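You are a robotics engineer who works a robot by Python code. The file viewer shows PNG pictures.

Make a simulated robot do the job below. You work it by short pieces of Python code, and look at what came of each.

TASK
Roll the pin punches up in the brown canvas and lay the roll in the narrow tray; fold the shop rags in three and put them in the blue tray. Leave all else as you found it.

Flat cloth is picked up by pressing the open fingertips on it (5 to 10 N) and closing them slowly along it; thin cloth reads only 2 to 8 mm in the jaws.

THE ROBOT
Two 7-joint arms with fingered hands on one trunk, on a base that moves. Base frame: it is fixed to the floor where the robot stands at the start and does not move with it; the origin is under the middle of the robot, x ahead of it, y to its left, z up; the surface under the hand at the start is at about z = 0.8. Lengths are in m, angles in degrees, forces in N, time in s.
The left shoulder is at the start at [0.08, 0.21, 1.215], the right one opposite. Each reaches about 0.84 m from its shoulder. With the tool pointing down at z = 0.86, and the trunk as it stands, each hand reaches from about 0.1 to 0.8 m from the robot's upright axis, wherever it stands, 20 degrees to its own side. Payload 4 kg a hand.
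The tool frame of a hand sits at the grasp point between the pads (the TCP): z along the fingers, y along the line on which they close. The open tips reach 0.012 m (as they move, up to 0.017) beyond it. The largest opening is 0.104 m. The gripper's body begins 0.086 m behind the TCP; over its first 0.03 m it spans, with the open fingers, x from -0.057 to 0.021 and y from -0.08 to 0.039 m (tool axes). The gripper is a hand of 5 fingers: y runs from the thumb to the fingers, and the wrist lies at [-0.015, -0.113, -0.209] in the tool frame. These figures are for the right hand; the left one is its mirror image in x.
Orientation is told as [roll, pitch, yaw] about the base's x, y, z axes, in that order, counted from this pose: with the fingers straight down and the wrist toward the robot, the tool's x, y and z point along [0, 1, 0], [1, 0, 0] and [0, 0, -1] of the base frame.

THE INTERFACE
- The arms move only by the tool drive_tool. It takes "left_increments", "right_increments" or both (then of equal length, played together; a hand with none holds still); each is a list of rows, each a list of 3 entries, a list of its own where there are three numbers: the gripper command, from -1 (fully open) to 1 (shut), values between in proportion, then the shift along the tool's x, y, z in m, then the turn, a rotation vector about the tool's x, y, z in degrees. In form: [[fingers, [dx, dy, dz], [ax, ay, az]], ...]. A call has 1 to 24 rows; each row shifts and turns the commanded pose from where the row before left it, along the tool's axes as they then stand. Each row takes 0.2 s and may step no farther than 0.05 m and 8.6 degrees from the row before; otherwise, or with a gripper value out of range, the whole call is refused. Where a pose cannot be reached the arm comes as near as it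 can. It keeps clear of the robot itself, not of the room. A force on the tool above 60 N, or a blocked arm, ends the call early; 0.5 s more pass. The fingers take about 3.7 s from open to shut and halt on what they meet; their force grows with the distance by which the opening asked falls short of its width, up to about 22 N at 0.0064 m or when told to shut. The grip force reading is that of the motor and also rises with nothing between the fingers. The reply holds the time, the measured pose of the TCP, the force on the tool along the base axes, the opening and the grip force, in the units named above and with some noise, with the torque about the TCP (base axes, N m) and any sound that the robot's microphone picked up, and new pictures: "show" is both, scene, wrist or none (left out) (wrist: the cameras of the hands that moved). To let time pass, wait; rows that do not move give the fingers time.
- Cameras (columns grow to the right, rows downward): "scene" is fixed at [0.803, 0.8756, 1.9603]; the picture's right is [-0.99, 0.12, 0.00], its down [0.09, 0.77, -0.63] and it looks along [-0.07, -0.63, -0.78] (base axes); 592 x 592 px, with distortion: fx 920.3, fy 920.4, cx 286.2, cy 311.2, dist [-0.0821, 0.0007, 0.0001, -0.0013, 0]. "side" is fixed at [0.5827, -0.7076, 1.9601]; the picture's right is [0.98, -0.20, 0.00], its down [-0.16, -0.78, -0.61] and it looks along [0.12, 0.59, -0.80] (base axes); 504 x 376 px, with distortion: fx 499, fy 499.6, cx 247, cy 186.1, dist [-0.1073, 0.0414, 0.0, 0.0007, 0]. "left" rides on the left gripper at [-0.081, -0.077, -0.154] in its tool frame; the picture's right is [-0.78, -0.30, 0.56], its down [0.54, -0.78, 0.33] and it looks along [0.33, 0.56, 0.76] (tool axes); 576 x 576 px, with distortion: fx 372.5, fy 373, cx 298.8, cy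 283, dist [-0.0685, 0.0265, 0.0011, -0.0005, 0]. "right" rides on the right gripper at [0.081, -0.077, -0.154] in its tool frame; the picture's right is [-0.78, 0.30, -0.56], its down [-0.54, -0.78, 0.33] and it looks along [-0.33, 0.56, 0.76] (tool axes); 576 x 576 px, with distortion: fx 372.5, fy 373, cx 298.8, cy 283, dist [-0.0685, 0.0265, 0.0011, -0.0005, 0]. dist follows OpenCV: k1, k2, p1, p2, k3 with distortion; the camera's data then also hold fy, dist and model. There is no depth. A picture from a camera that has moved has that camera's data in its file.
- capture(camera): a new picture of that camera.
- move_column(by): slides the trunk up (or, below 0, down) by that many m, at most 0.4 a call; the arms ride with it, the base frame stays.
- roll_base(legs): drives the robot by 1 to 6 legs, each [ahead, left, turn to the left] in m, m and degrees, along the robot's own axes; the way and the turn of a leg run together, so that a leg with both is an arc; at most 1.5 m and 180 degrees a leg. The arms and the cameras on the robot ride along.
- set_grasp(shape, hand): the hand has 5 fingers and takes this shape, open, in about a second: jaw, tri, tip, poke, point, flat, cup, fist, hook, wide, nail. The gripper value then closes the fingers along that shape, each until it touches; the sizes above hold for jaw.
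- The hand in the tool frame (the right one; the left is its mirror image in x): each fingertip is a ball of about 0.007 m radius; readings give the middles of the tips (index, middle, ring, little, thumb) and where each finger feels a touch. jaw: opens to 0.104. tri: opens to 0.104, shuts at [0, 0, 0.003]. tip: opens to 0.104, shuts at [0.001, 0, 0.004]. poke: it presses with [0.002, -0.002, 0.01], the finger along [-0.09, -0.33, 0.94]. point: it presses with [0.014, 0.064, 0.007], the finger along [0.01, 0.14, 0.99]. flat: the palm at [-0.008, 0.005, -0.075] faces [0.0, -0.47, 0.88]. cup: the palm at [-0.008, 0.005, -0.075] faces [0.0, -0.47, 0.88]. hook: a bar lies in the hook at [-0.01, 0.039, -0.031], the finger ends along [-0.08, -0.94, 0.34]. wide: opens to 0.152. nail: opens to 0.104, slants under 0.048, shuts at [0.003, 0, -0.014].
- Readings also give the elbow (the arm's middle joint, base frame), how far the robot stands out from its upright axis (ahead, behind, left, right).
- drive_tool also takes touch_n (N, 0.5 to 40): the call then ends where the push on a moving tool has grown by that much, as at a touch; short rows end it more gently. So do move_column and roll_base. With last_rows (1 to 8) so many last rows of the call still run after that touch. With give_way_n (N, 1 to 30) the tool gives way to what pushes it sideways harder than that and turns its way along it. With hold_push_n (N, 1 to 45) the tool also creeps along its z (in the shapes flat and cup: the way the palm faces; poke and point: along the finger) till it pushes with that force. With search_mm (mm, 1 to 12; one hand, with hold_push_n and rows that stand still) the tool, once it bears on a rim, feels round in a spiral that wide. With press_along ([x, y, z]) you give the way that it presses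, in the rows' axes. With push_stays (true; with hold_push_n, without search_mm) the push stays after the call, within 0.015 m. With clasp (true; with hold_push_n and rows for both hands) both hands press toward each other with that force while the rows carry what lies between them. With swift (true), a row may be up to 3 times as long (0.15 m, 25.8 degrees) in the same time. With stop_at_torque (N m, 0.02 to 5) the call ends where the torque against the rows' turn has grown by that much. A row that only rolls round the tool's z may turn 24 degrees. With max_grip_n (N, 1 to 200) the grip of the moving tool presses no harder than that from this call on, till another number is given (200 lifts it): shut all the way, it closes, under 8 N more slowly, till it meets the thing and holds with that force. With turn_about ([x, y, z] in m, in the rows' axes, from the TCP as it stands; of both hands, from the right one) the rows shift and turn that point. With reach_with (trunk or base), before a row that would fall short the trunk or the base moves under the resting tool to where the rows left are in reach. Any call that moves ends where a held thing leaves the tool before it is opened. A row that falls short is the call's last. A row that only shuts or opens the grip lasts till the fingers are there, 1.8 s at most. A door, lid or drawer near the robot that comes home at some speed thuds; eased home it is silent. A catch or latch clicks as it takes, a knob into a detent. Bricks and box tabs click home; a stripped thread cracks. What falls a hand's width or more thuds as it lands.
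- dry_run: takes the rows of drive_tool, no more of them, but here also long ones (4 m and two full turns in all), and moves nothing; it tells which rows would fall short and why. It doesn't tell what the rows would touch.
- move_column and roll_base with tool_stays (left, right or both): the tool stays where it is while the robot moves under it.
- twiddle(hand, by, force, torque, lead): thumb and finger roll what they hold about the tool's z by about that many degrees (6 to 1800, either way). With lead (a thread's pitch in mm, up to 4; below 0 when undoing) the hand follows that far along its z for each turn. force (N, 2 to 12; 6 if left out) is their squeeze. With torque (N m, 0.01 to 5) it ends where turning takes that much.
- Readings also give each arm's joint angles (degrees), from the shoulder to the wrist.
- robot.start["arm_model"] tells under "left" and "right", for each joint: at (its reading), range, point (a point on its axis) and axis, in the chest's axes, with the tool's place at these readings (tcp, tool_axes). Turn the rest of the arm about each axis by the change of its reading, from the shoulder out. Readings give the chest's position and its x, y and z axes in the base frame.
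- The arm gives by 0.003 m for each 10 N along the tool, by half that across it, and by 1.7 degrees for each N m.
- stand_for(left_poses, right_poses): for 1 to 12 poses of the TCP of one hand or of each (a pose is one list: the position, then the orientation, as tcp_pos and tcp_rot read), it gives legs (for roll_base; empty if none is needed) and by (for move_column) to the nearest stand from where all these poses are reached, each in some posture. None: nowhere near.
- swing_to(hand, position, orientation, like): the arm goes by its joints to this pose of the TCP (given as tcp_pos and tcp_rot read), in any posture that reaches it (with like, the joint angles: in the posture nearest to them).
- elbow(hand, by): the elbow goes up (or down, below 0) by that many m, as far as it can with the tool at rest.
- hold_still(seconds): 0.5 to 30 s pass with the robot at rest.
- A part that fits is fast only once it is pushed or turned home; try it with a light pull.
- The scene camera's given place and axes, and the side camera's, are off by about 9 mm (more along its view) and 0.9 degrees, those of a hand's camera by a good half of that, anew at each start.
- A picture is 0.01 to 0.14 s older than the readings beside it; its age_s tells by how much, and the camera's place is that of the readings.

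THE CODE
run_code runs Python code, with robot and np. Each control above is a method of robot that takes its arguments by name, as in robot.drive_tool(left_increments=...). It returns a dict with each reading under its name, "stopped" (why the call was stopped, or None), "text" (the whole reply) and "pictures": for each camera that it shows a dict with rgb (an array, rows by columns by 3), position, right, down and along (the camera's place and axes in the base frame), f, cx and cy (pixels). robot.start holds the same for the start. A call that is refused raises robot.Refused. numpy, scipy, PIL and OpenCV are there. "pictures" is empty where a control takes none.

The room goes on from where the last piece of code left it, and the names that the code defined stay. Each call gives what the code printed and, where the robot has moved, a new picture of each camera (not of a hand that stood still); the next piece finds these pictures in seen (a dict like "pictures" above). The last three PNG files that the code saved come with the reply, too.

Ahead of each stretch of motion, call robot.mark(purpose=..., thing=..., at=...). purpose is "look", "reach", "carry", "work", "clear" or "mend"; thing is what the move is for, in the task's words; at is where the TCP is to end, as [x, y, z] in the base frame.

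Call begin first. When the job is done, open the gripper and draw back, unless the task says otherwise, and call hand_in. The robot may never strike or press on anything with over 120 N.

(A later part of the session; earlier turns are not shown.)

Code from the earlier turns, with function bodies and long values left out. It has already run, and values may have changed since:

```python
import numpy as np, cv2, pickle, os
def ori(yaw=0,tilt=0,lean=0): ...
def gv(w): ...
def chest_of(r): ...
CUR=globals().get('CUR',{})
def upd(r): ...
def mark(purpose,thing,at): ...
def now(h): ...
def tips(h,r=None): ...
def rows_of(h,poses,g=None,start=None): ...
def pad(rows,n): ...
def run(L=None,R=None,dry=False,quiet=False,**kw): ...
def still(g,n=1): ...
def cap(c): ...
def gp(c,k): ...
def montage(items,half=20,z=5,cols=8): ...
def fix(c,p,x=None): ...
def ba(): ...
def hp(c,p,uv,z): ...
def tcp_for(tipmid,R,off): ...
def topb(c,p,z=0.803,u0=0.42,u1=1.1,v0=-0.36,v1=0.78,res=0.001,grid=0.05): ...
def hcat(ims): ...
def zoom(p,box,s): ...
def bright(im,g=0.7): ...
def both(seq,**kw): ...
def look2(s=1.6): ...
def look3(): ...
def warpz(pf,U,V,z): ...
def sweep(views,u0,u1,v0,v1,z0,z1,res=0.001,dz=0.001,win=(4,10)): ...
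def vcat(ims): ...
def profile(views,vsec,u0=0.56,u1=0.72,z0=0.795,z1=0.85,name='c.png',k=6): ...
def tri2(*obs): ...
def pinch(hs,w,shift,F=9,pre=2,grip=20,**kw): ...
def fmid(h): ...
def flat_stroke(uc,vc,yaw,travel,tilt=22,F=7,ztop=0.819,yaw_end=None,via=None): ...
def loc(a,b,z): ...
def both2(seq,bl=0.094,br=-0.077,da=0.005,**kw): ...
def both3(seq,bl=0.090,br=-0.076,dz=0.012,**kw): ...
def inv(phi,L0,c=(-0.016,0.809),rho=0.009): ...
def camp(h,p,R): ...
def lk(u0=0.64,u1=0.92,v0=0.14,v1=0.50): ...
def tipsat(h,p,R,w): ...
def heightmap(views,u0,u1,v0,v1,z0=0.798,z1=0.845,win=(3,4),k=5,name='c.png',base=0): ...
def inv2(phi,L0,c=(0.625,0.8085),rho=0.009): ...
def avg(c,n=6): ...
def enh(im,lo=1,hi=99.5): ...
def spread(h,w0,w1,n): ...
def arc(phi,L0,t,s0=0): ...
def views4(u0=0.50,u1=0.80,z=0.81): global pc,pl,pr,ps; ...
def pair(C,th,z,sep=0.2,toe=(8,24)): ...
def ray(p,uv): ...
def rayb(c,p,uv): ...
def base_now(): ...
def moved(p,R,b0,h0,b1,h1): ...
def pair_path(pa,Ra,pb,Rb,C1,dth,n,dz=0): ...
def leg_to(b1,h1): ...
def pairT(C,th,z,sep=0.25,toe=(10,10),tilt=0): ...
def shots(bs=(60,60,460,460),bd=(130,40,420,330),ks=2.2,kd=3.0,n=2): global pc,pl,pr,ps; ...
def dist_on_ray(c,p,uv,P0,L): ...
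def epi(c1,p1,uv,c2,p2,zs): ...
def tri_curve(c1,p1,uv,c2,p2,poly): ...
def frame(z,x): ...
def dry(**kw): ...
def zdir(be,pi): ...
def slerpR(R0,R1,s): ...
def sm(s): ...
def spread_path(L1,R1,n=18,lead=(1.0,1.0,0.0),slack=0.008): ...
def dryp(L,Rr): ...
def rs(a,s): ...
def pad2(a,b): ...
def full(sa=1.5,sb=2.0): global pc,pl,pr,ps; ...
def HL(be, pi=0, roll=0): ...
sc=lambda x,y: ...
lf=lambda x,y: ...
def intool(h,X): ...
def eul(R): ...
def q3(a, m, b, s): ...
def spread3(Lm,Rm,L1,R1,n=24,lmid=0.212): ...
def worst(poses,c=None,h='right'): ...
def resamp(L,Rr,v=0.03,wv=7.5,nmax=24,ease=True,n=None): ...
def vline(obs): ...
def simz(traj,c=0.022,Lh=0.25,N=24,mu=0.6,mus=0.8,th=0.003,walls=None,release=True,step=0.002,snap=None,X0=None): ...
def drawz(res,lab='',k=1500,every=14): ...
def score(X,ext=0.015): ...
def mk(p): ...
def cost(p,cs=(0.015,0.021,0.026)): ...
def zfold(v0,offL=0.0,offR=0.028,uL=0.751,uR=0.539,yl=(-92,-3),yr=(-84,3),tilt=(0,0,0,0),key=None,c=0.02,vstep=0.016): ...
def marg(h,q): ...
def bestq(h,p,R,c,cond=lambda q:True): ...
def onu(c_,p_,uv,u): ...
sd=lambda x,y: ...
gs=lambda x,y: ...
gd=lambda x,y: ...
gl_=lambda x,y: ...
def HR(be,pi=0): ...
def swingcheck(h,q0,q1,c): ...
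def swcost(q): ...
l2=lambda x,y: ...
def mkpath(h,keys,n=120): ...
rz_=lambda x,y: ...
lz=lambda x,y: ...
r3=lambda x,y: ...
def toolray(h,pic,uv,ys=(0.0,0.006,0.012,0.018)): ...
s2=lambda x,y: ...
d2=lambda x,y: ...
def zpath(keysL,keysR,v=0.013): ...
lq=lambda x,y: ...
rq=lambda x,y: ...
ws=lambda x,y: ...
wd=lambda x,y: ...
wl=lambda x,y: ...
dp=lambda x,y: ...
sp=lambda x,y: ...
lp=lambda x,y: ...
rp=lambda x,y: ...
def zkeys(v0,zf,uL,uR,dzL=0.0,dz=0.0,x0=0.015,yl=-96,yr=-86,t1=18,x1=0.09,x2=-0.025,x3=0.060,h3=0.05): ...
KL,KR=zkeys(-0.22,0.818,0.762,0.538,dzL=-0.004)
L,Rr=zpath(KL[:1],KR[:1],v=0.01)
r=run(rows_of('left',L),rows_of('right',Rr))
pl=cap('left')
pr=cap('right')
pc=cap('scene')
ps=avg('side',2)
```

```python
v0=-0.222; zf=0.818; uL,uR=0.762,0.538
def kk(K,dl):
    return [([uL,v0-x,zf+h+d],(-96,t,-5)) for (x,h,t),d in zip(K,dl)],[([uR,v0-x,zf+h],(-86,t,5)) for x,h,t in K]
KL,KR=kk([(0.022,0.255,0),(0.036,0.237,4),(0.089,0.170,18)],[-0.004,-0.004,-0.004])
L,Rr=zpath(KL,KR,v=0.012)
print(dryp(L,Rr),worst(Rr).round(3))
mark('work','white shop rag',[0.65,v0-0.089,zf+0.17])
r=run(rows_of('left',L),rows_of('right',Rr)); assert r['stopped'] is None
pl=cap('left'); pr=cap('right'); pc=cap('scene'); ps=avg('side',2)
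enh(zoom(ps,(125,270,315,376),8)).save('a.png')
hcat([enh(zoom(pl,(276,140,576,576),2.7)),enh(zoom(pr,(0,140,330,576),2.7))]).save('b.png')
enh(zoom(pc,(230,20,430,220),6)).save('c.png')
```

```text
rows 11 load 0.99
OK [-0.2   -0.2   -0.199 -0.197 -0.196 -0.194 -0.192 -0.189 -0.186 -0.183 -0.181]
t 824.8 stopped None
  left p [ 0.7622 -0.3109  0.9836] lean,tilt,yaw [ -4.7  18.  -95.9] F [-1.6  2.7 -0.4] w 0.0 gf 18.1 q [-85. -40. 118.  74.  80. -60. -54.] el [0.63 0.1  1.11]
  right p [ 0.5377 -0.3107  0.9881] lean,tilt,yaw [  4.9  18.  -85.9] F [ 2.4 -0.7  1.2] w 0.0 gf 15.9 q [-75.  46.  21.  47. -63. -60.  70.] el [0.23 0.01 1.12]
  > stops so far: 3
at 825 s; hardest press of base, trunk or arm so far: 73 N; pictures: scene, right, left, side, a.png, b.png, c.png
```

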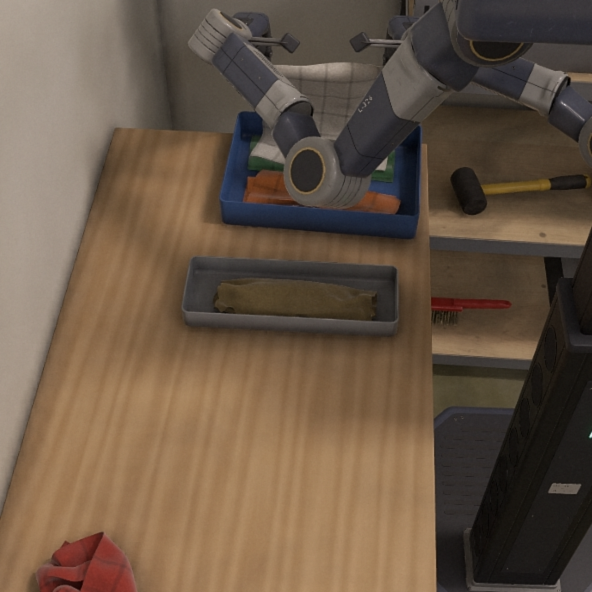

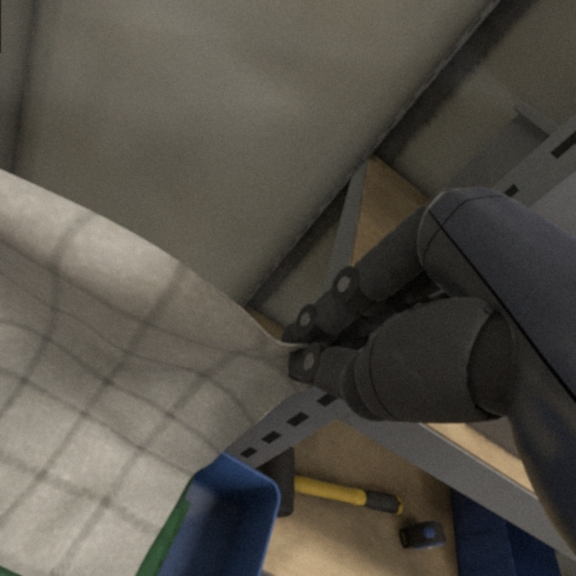

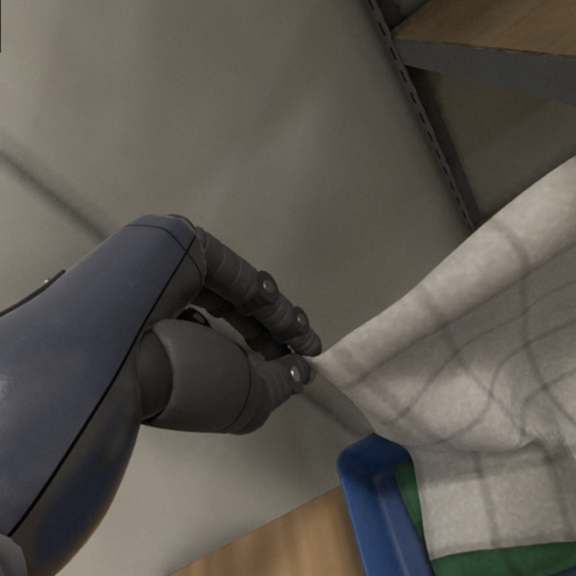

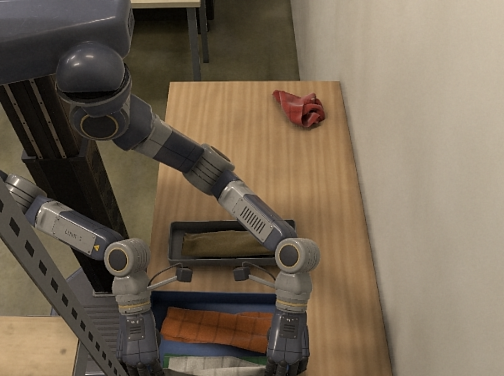

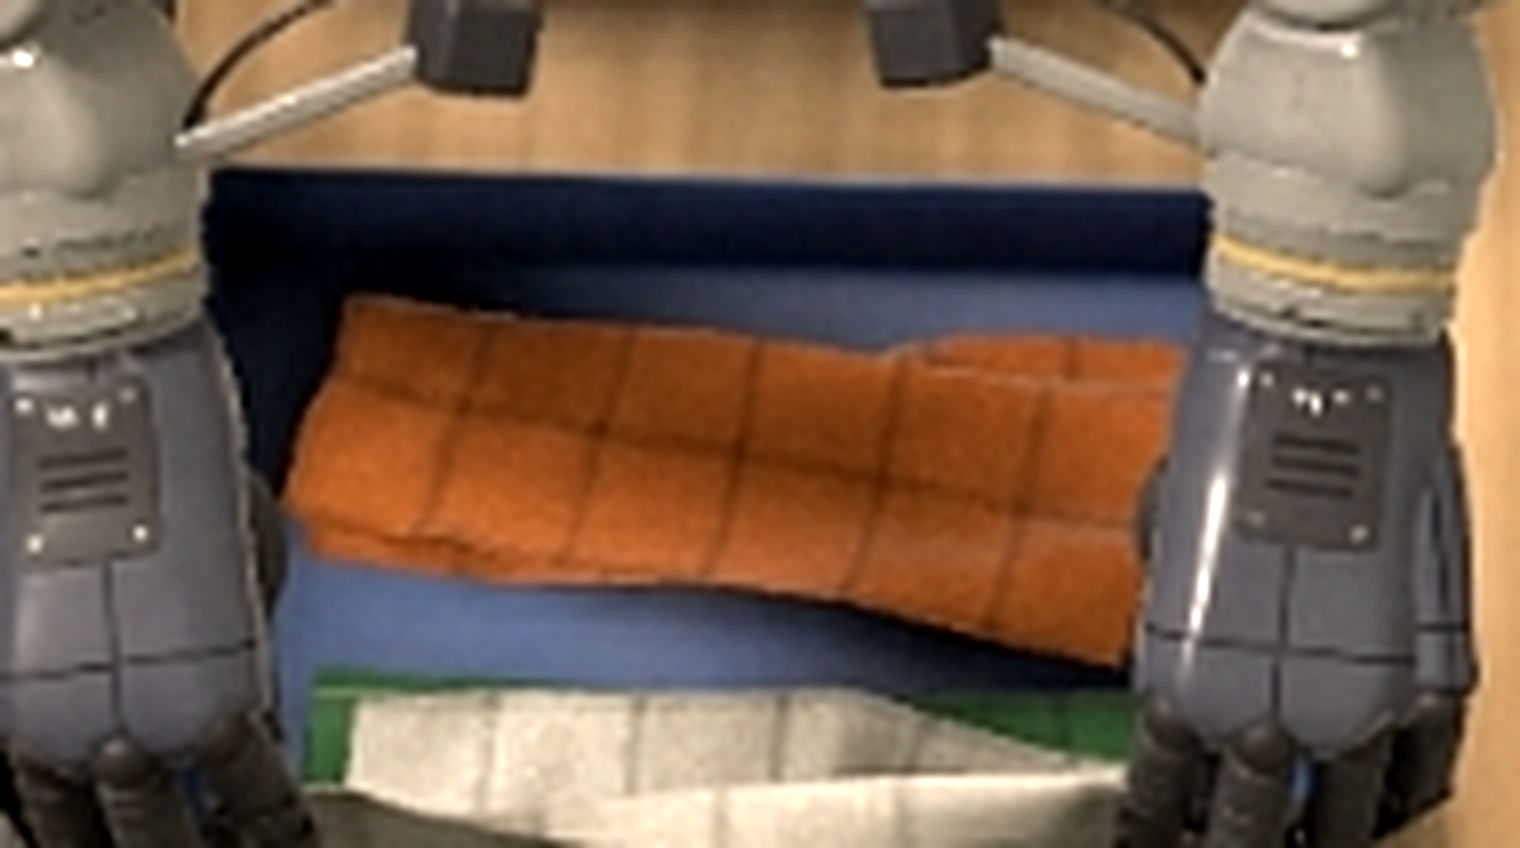

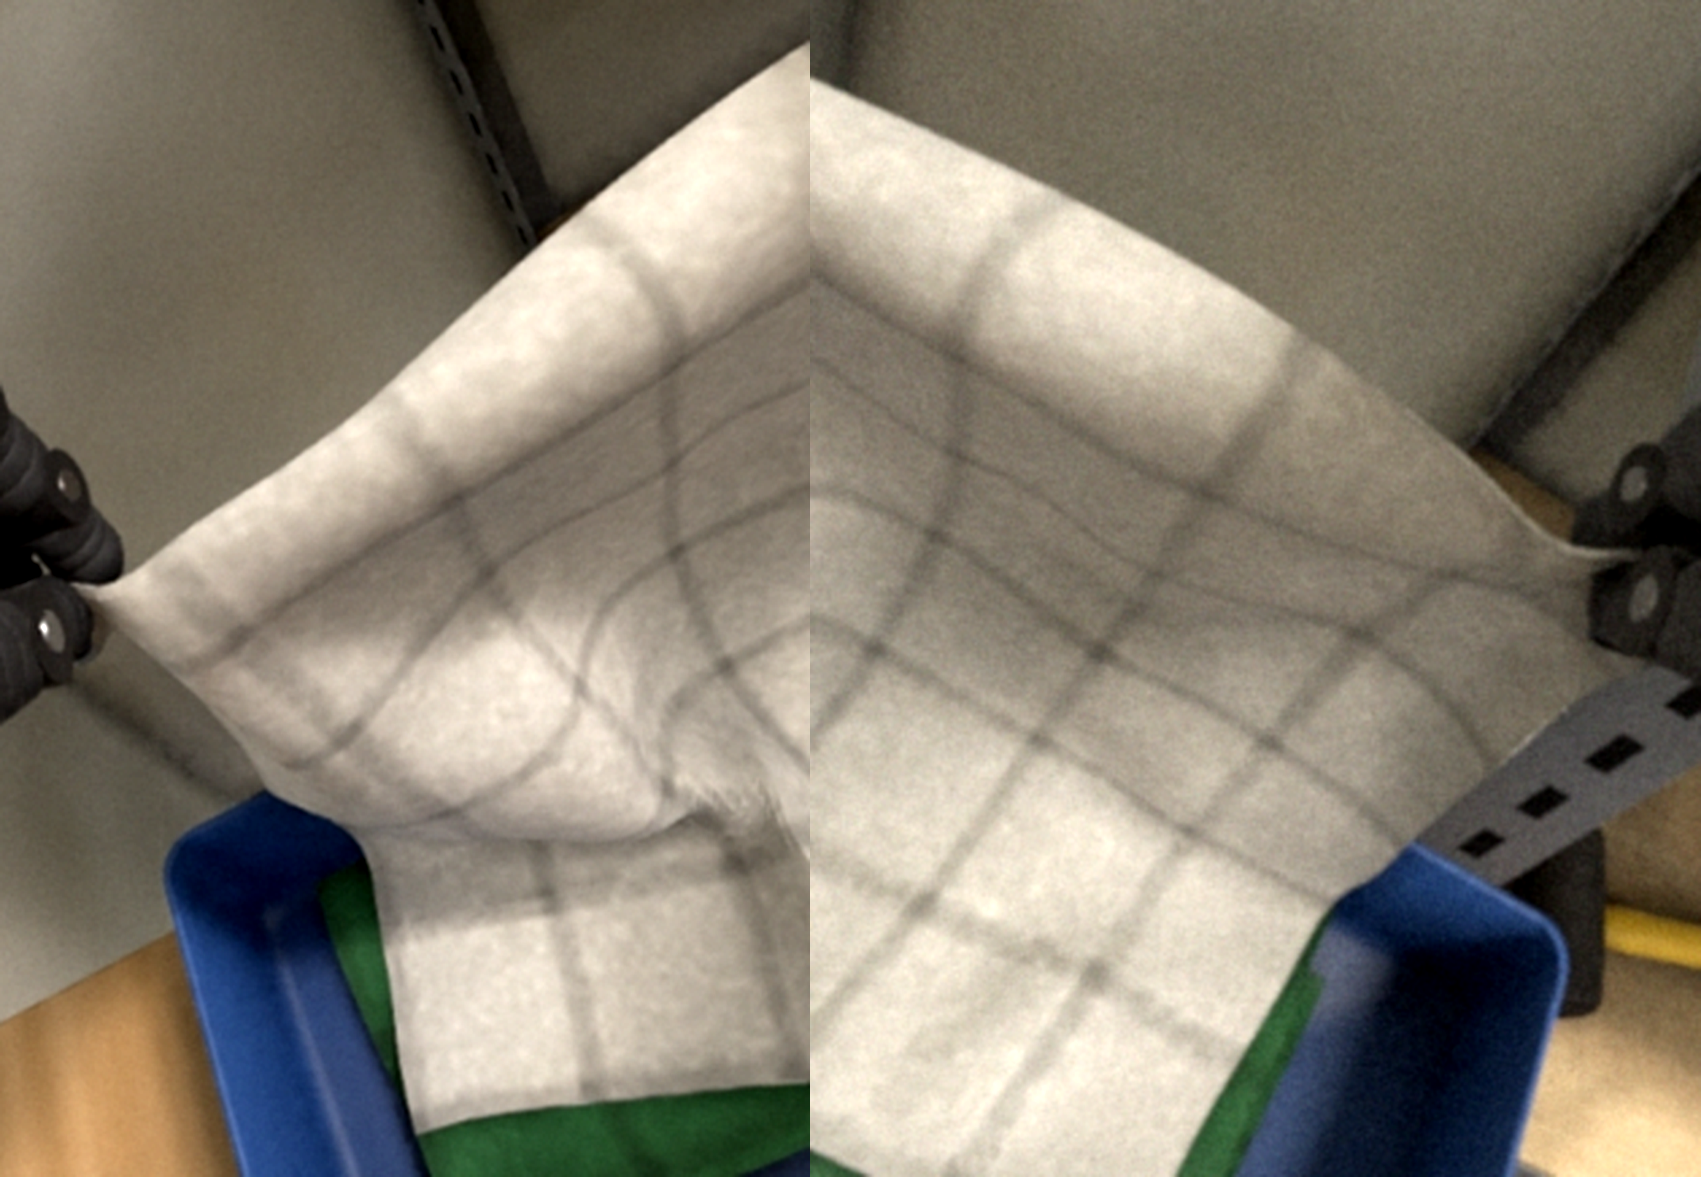

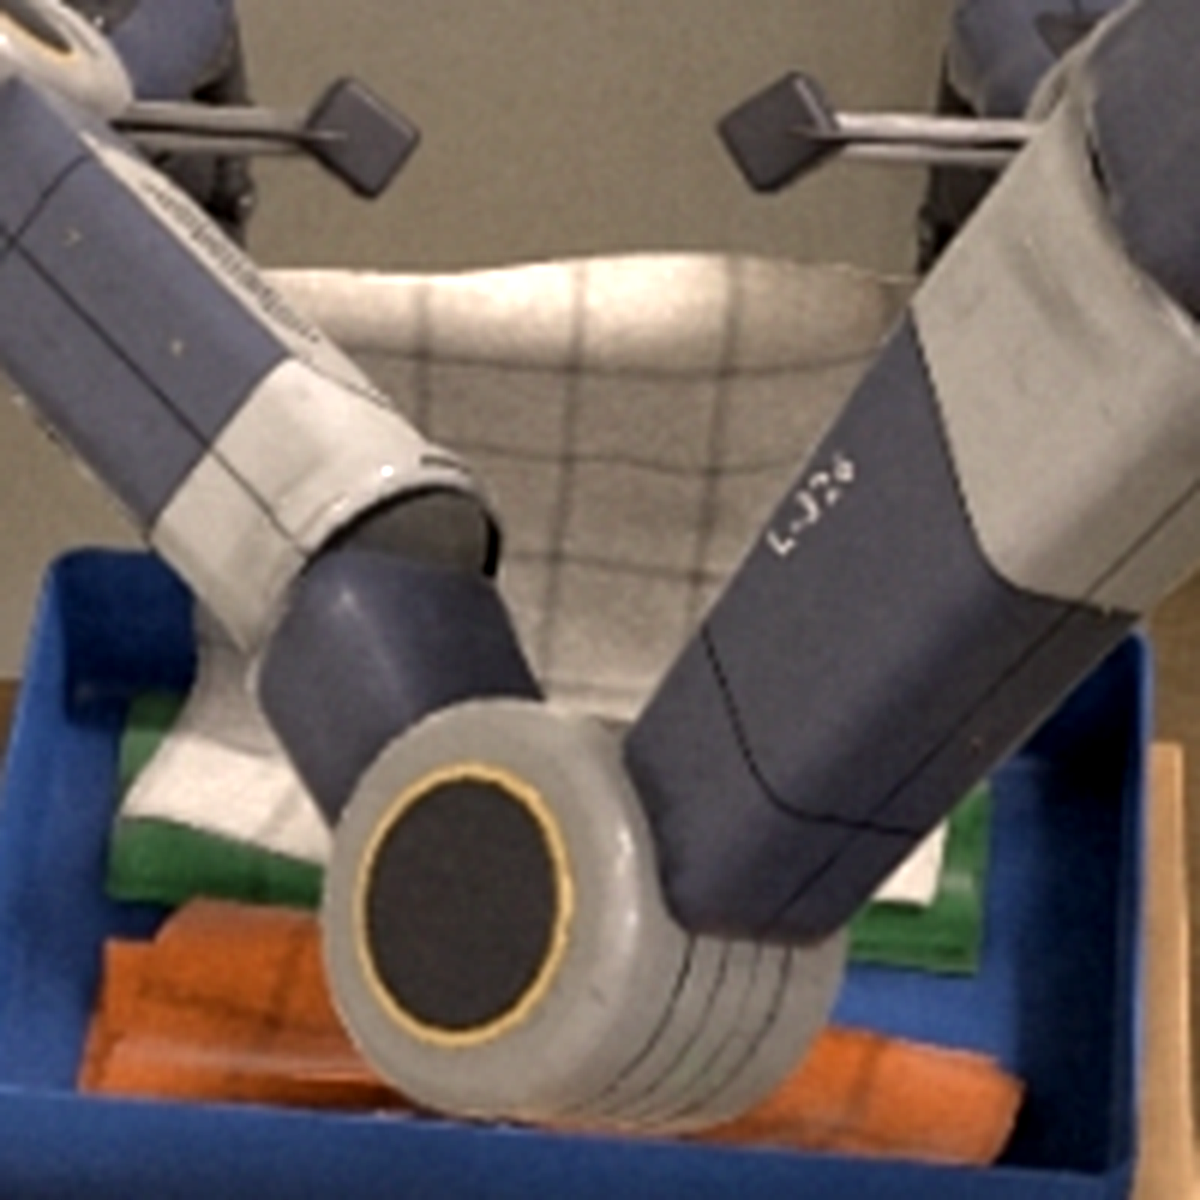

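```python
print(tri2(('left',pl,(430.8,560.4)),('scene',pc,(250.3,155.8))), hp('side',ps,(125+355/8,270+698/8),0.82),hp('side',ps,(125+860/8,270+690/8),0.82))
ims=[]
for nm,T_ in dict(old=[(0.022,0.255),(0.036,0.237),(0.089,0.17)],a=[(-0.02,0.262),(0,0.25),(0.03,0.24),(0.058,0.222),(0.089,0.17)],b=[(-0.03,0.262),(-0.01,0.248),(0.03,0.234),(0.065,0.212),(0.089,0.17)],c=[(-0.03,0.26),(-0.01,0.246),(0.03,0.228),(0.07,0.20),(0.089,0.17)]).items():
    tr=[(x,h,0) for x,h in T_[:-1]]+[(T_[-1][0],T_[-1][1],10),(-0.025,0.08,0),(0.06,0.05,5)]
    res=simz(tr); print(nm,np.round(score(res[0][-1],0.012),3)); ims.append(drawz(res,nm))
hcat(ims).save('a.png')
```

```text
(array([ 0.7815, -0.2496,  0.8206]), [0.0009, 0.0009]) [ 0.5341 -0.2263  0.82  ] [ 0.6809 -0.2268  0.82  ]
old [ 0.022  0.093 -0.005  0.062  0.022]
a [-0.015  0.071 -0.     0.078  0.026]
b [-0.025  0.068 -0.     0.077  0.026]
c [-0.026  0.068 -0.     0.077  0.026]
at 825 s; hardest press of base, trunk or arm so far: 73 N; pictures: a.png
```

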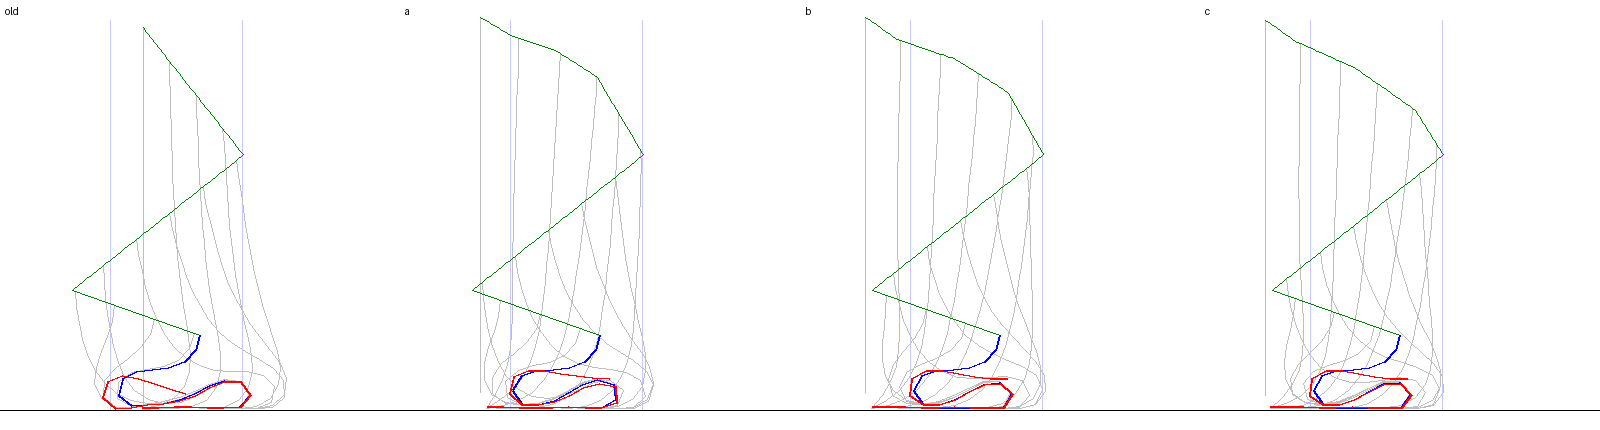

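```python
ims=[]
for mu in (0.4,0.8):
  for h1 in (0.238,0.232,0.225):
    for x0 in (-0.03,):
        tr=[(x0,0.256,0),(x0+0.015,0.248,0),(0.045,0.24,5),(0.089,h1,12),(0.089,0.17,12),(-0.025,0.08,0),(0.06,0.05,5)]
        res=simz(tr,mu=mu); print(mu,h1,x0,np.round(score(res[0][-1],0.012),3)); ims.append(drawz(res,f'{mu} {h1}'))
hcat(ims[:4]).save('a.png')
```

```text
0.4 0.238 -0.03 [ 0.032  0.098 -0.002  0.068  0.021]
0.4 0.232 -0.03 [ 0.024  0.095 -0.004  0.065  0.022]
0.4 0.225 -0.03 [ 0.017  0.09  -0.005  0.065  0.022]
0.8 0.238 -0.03 [ 0.028  0.097 -0.003  0.067  0.022]
0.8 0.232 -0.03 [ 0.019  0.091 -0.007  0.057  0.022]
0.8 0.225 -0.03 [0.009 0.085 0.002 0.078 0.025]
at 825 s; hardest press of base, trunk or arm so far: 73 N; pictures: a.png
```

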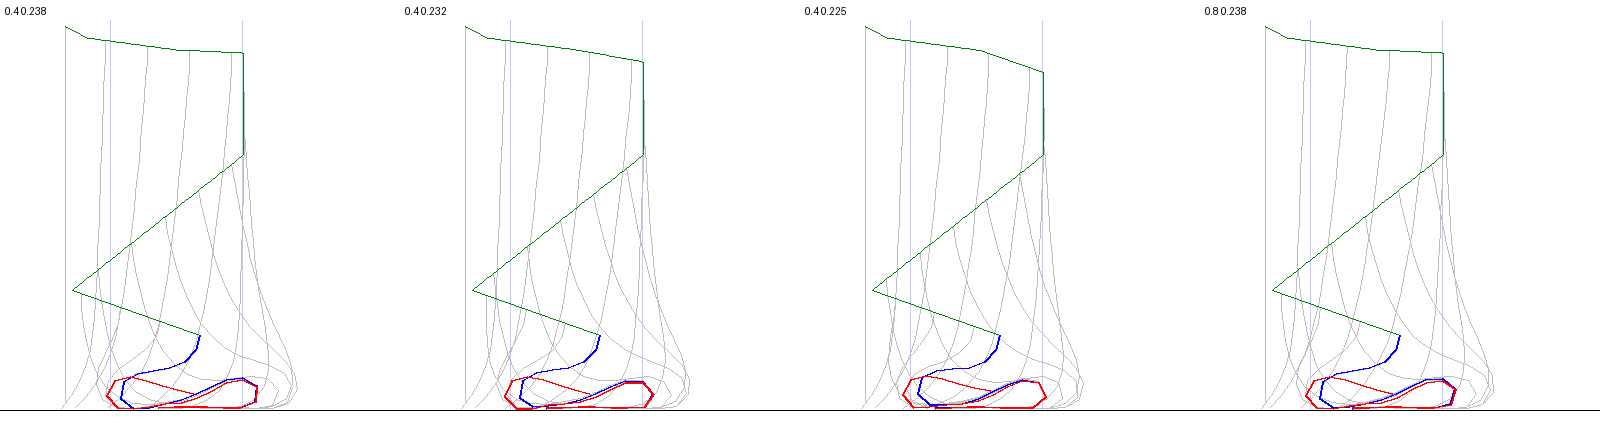

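```python
def kk(K,dl=-0.004,yl=-88,yr=-86):
    return [([uL,v0-x,zf+h+dl],(yl,t,-5)) for (x,h,t) in K],[([uR,v0-x,zf+h],(yr,t,5)) for x,h,t in K]
KL,KR=kk([(0.055,0.232,8),(0.018,0.270,0),(-0.012,0.268,0)])
L,Rr=zpath(KL,KR,v=0.017)
print(dryp(L,Rr),worst(Rr).round(3))
mark('mend','white shop rag',[0.65,v0+0.012,zf+0.268])
r=run(rows_of('left',L),rows_of('right',Rr)); assert r['stopped'] is None
def look4():
    global pl,pr,pc,ps
    pl=cap('left'); pr=cap('right'); pc=cap('scene'); ps=avg('side',2)
    enh(zoom(ps,(125,270,315,376),8)).save('a.png')
    hcat([enh(zoom(pl,(276,140,576,576),2.7)),enh(zoom(pr,(0,140,330,576),2.7))]).save('b.png')
    enh(zoom(pc,(200,20,430,250),5)).save('c.png')
look4()
```

```text
rows 11 load 0.91
OK [-0.184 -0.189 -0.192 -0.195 -0.198 -0.2   -0.201 -0.202 -0.2   -0.198 -0.196]
t 827.6 stopped None
  left p [ 0.762  -0.2102  1.0825] lean,tilt,yaw [ -4.9   0.1 -88.1] F [ 0.2  2.7 -0.1] w 0.0 gf 18.3 q [-74. -53. 116.  95.  71. -82. -23.] el [0.67 0.15 1.16]
  right p [ 0.5376 -0.2109  1.0858] lean,tilt,yaw [  5.1   0.2 -86. ] F [ 3.1 -4.1  0.7] w 0.0 gf 15.4 q [-85.  55.  28.  64. -52. -86.  52.] el [0.27 0.05 1.16]
  > stops so far: 3
at 830 s; hardest press of base, trunk or arm so far: 73 N; pictures: scene, right, left, side, a.png, b.png, c.png
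```

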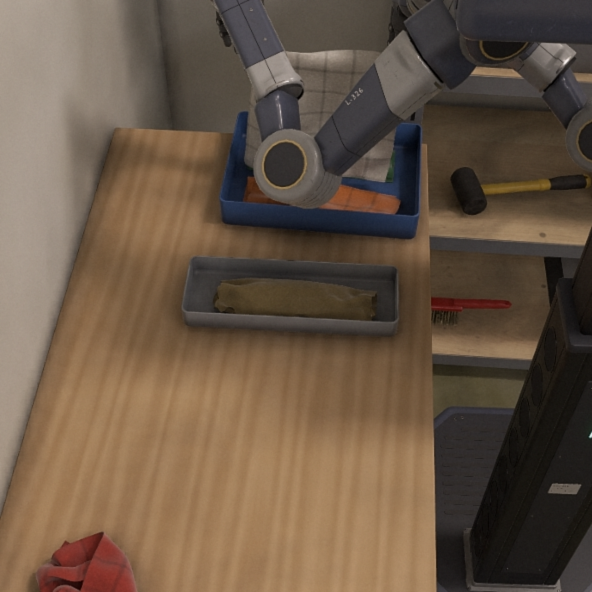

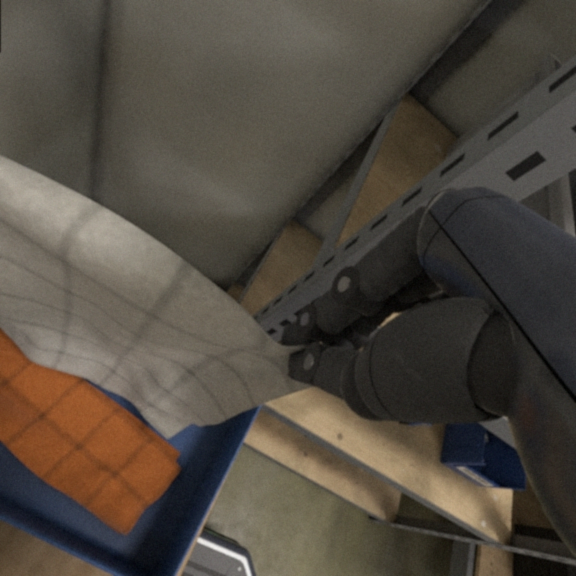

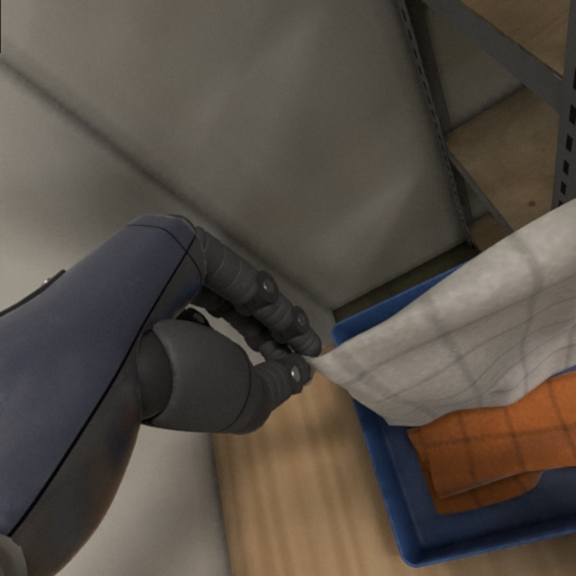

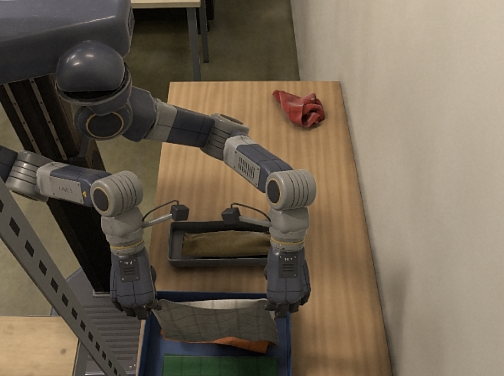

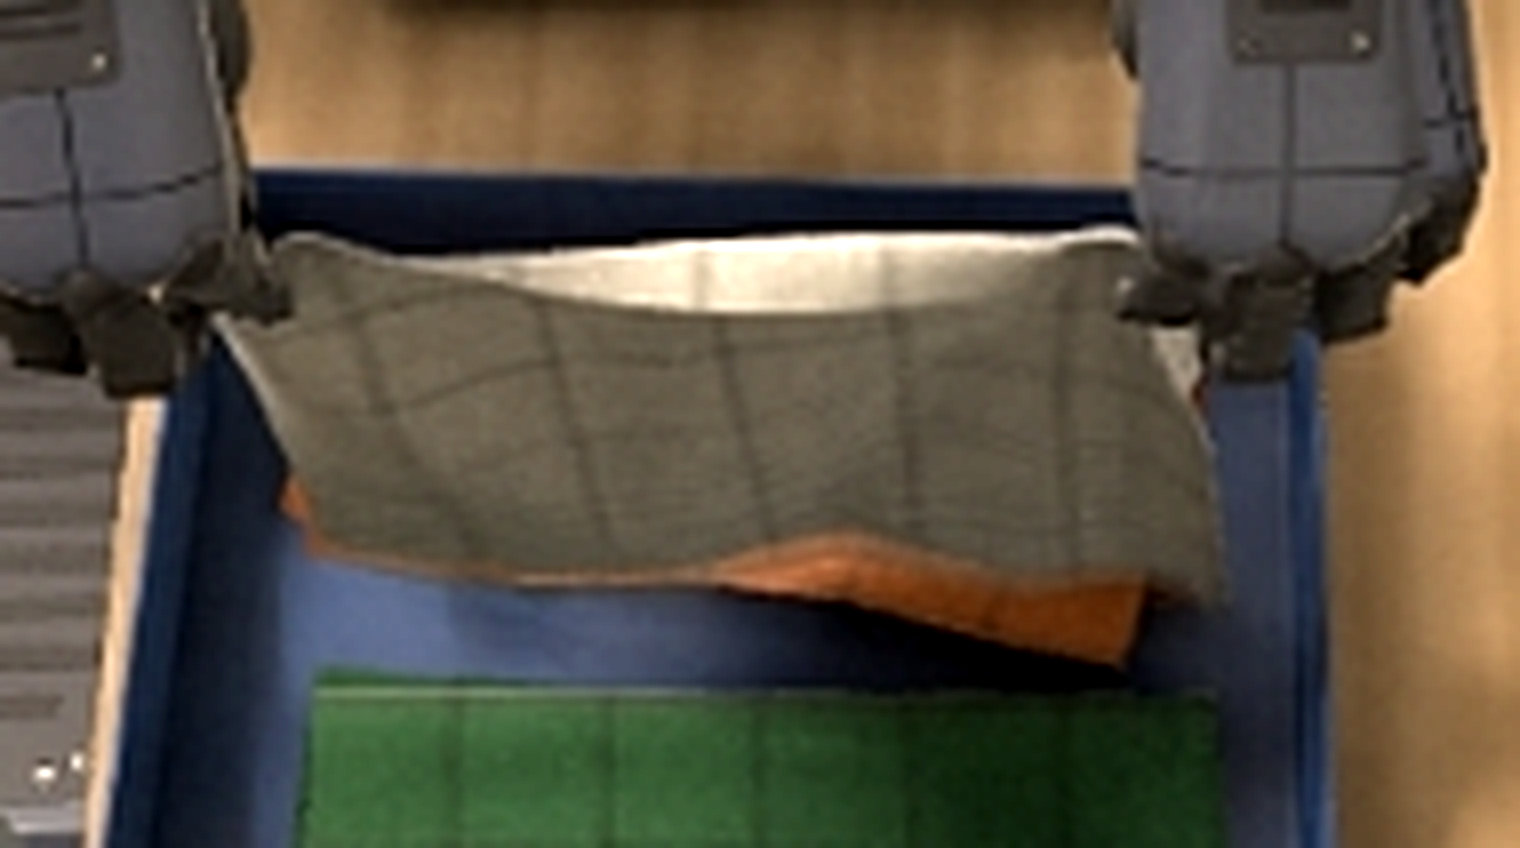

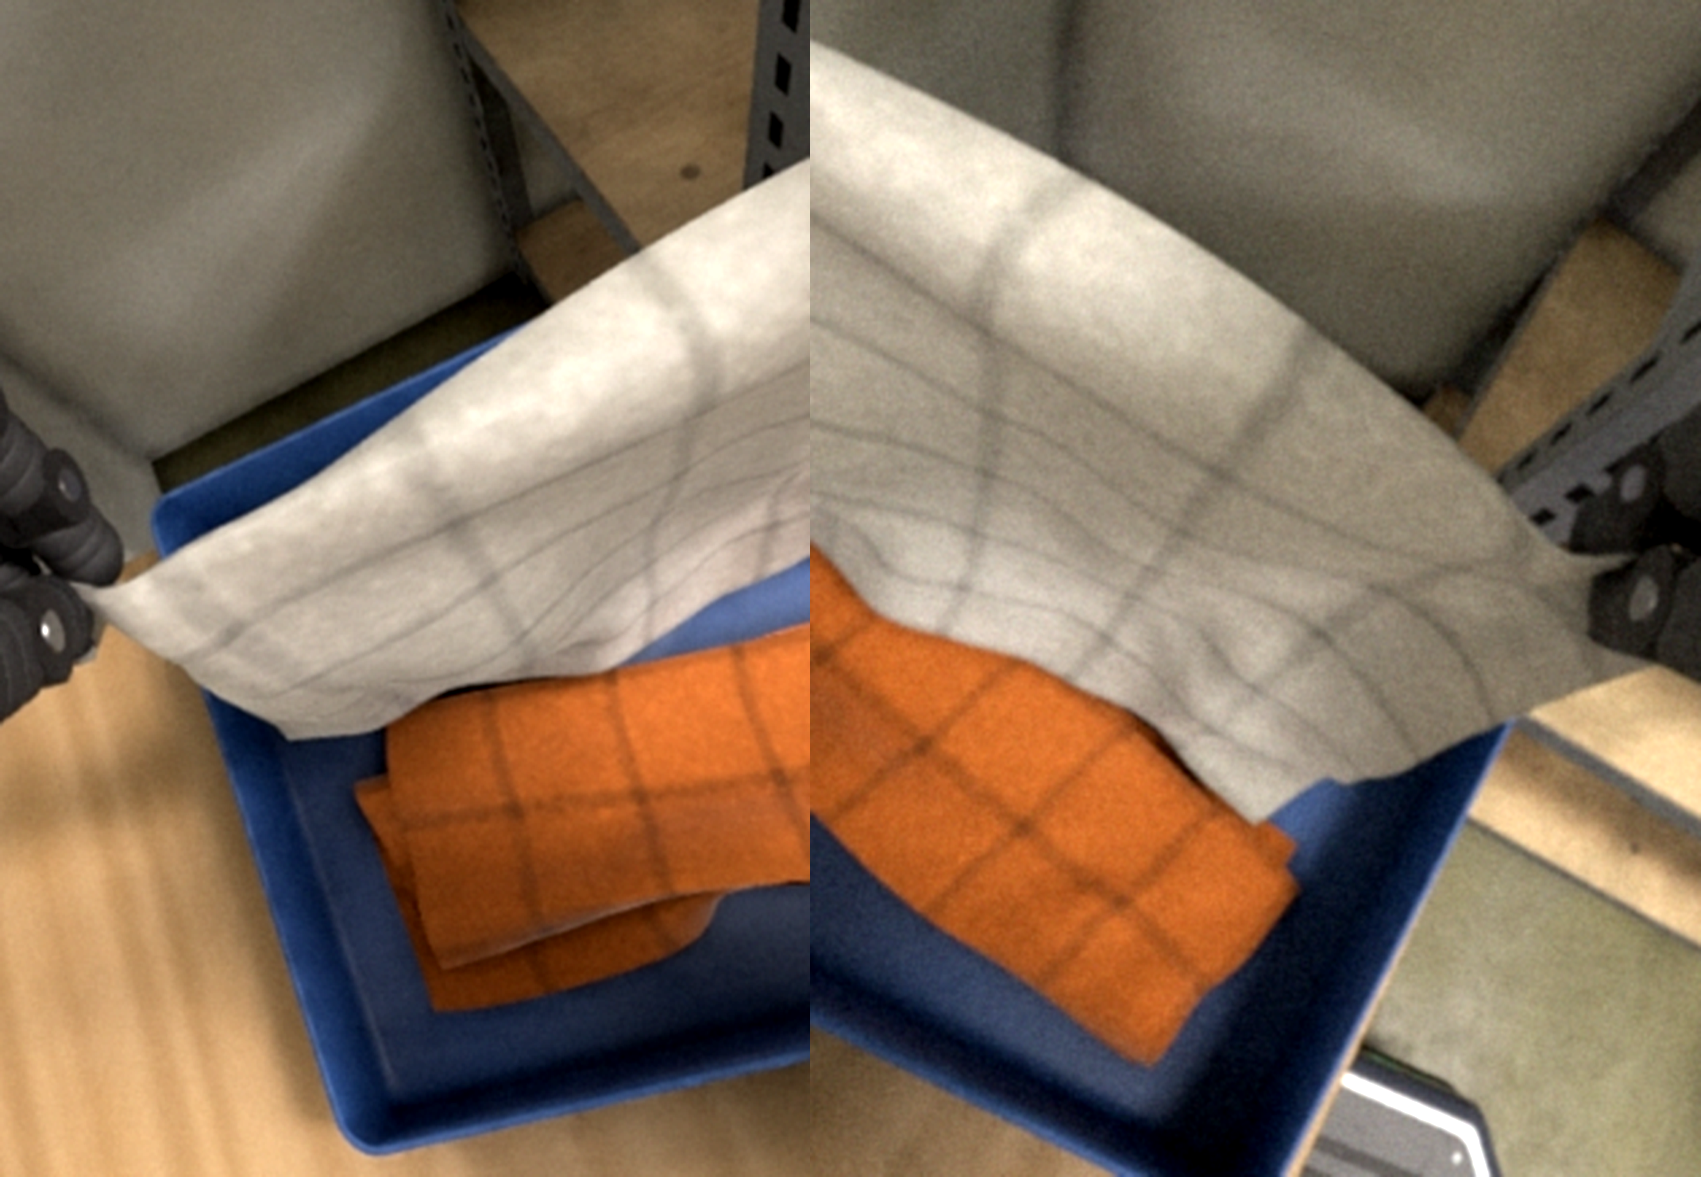

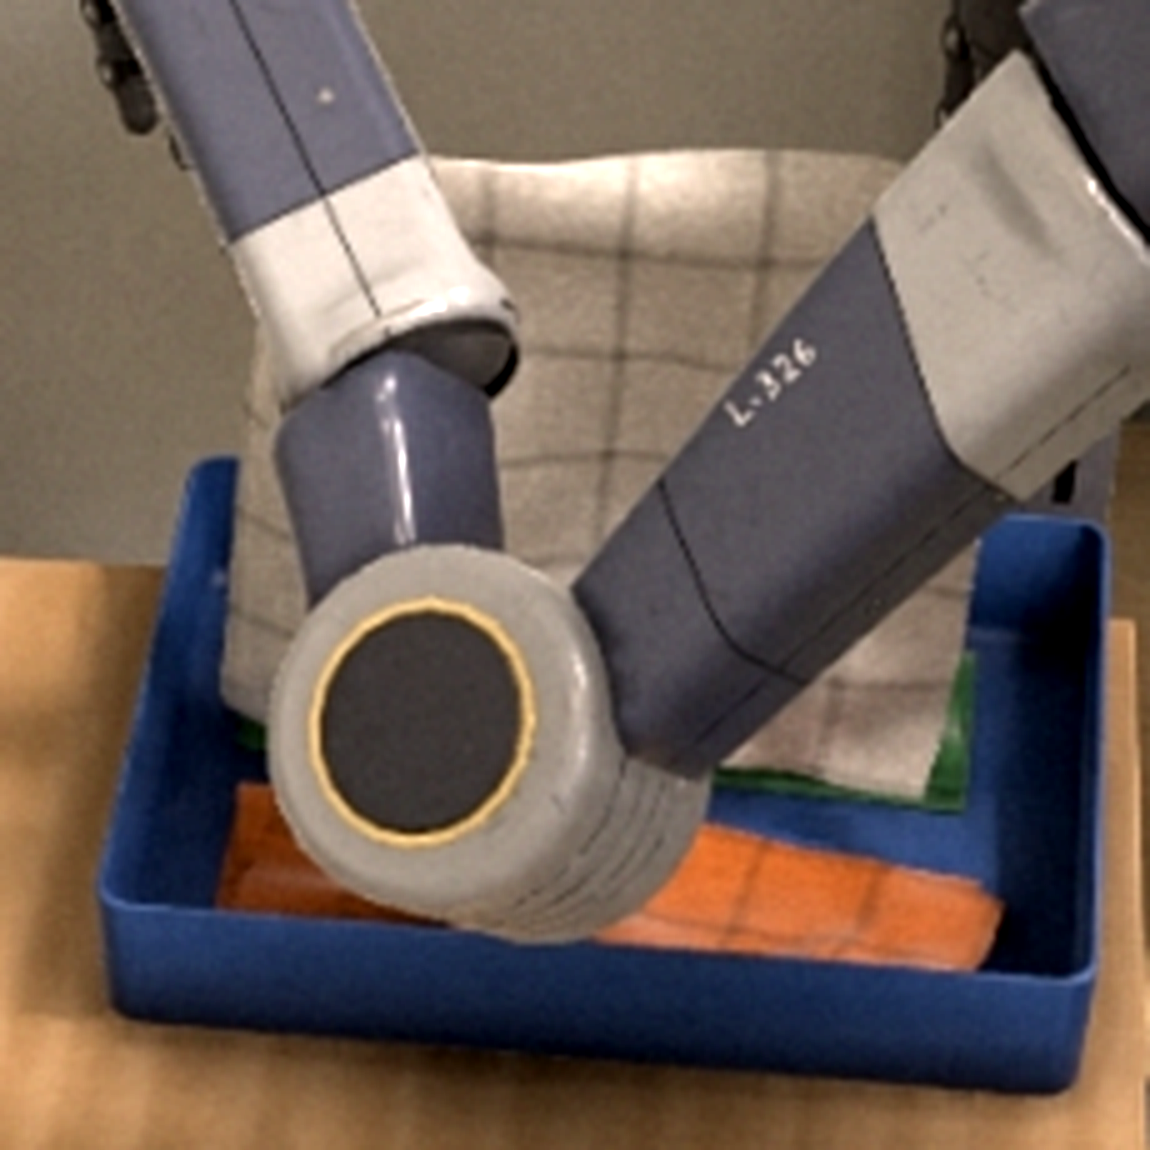

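```python
KL,KR=kk([(-0.003,0.253,0),(0.014,0.245,1),(0.048,0.236,8),(0.087,0.216,17)])
L,Rr=zpath(KL,KR,v=0.012)
print(dryp(L,Rr),worst(Rr).round(3))
mark('work','white shop rag',[0.65,v0-0.087,zf+0.216])
r=run(rows_of('left',L),rows_of('right',Rr)); assert r['stopped'] is None
look4()
```

```text
rows 11 load 0.96
OK [-0.196 -0.196 -0.197 -0.198 -0.198 -0.197 -0.197 -0.196 -0.195 -0.193 -0.192]
t 832.7 stopped None
  left p [ 0.7623 -0.3087  1.0292] lean,tilt,yaw [ -5.3  16.6 -88. ] F [-3.3  3.6 -0.4] w 0.0 gf 17.9 q [-82. -42. 116.  84.  71. -60. -36.] el [0.64 0.11 1.12]
  right p [ 0.5379 -0.3091  1.0343] lean,tilt,yaw [  4.8  17.  -85.9] F [ 1.8 -1.   1.7] w 0.0 gf 15.8 q [-77.  49.  24.  53. -61. -65.  62.] el [0.24 0.02 1.14]
  > stops so far: 3
at 833 s; hardest press of base, trunk or arm so far: 73 N; pictures: scene, right, left, side, a.png, b.png, c.png
```

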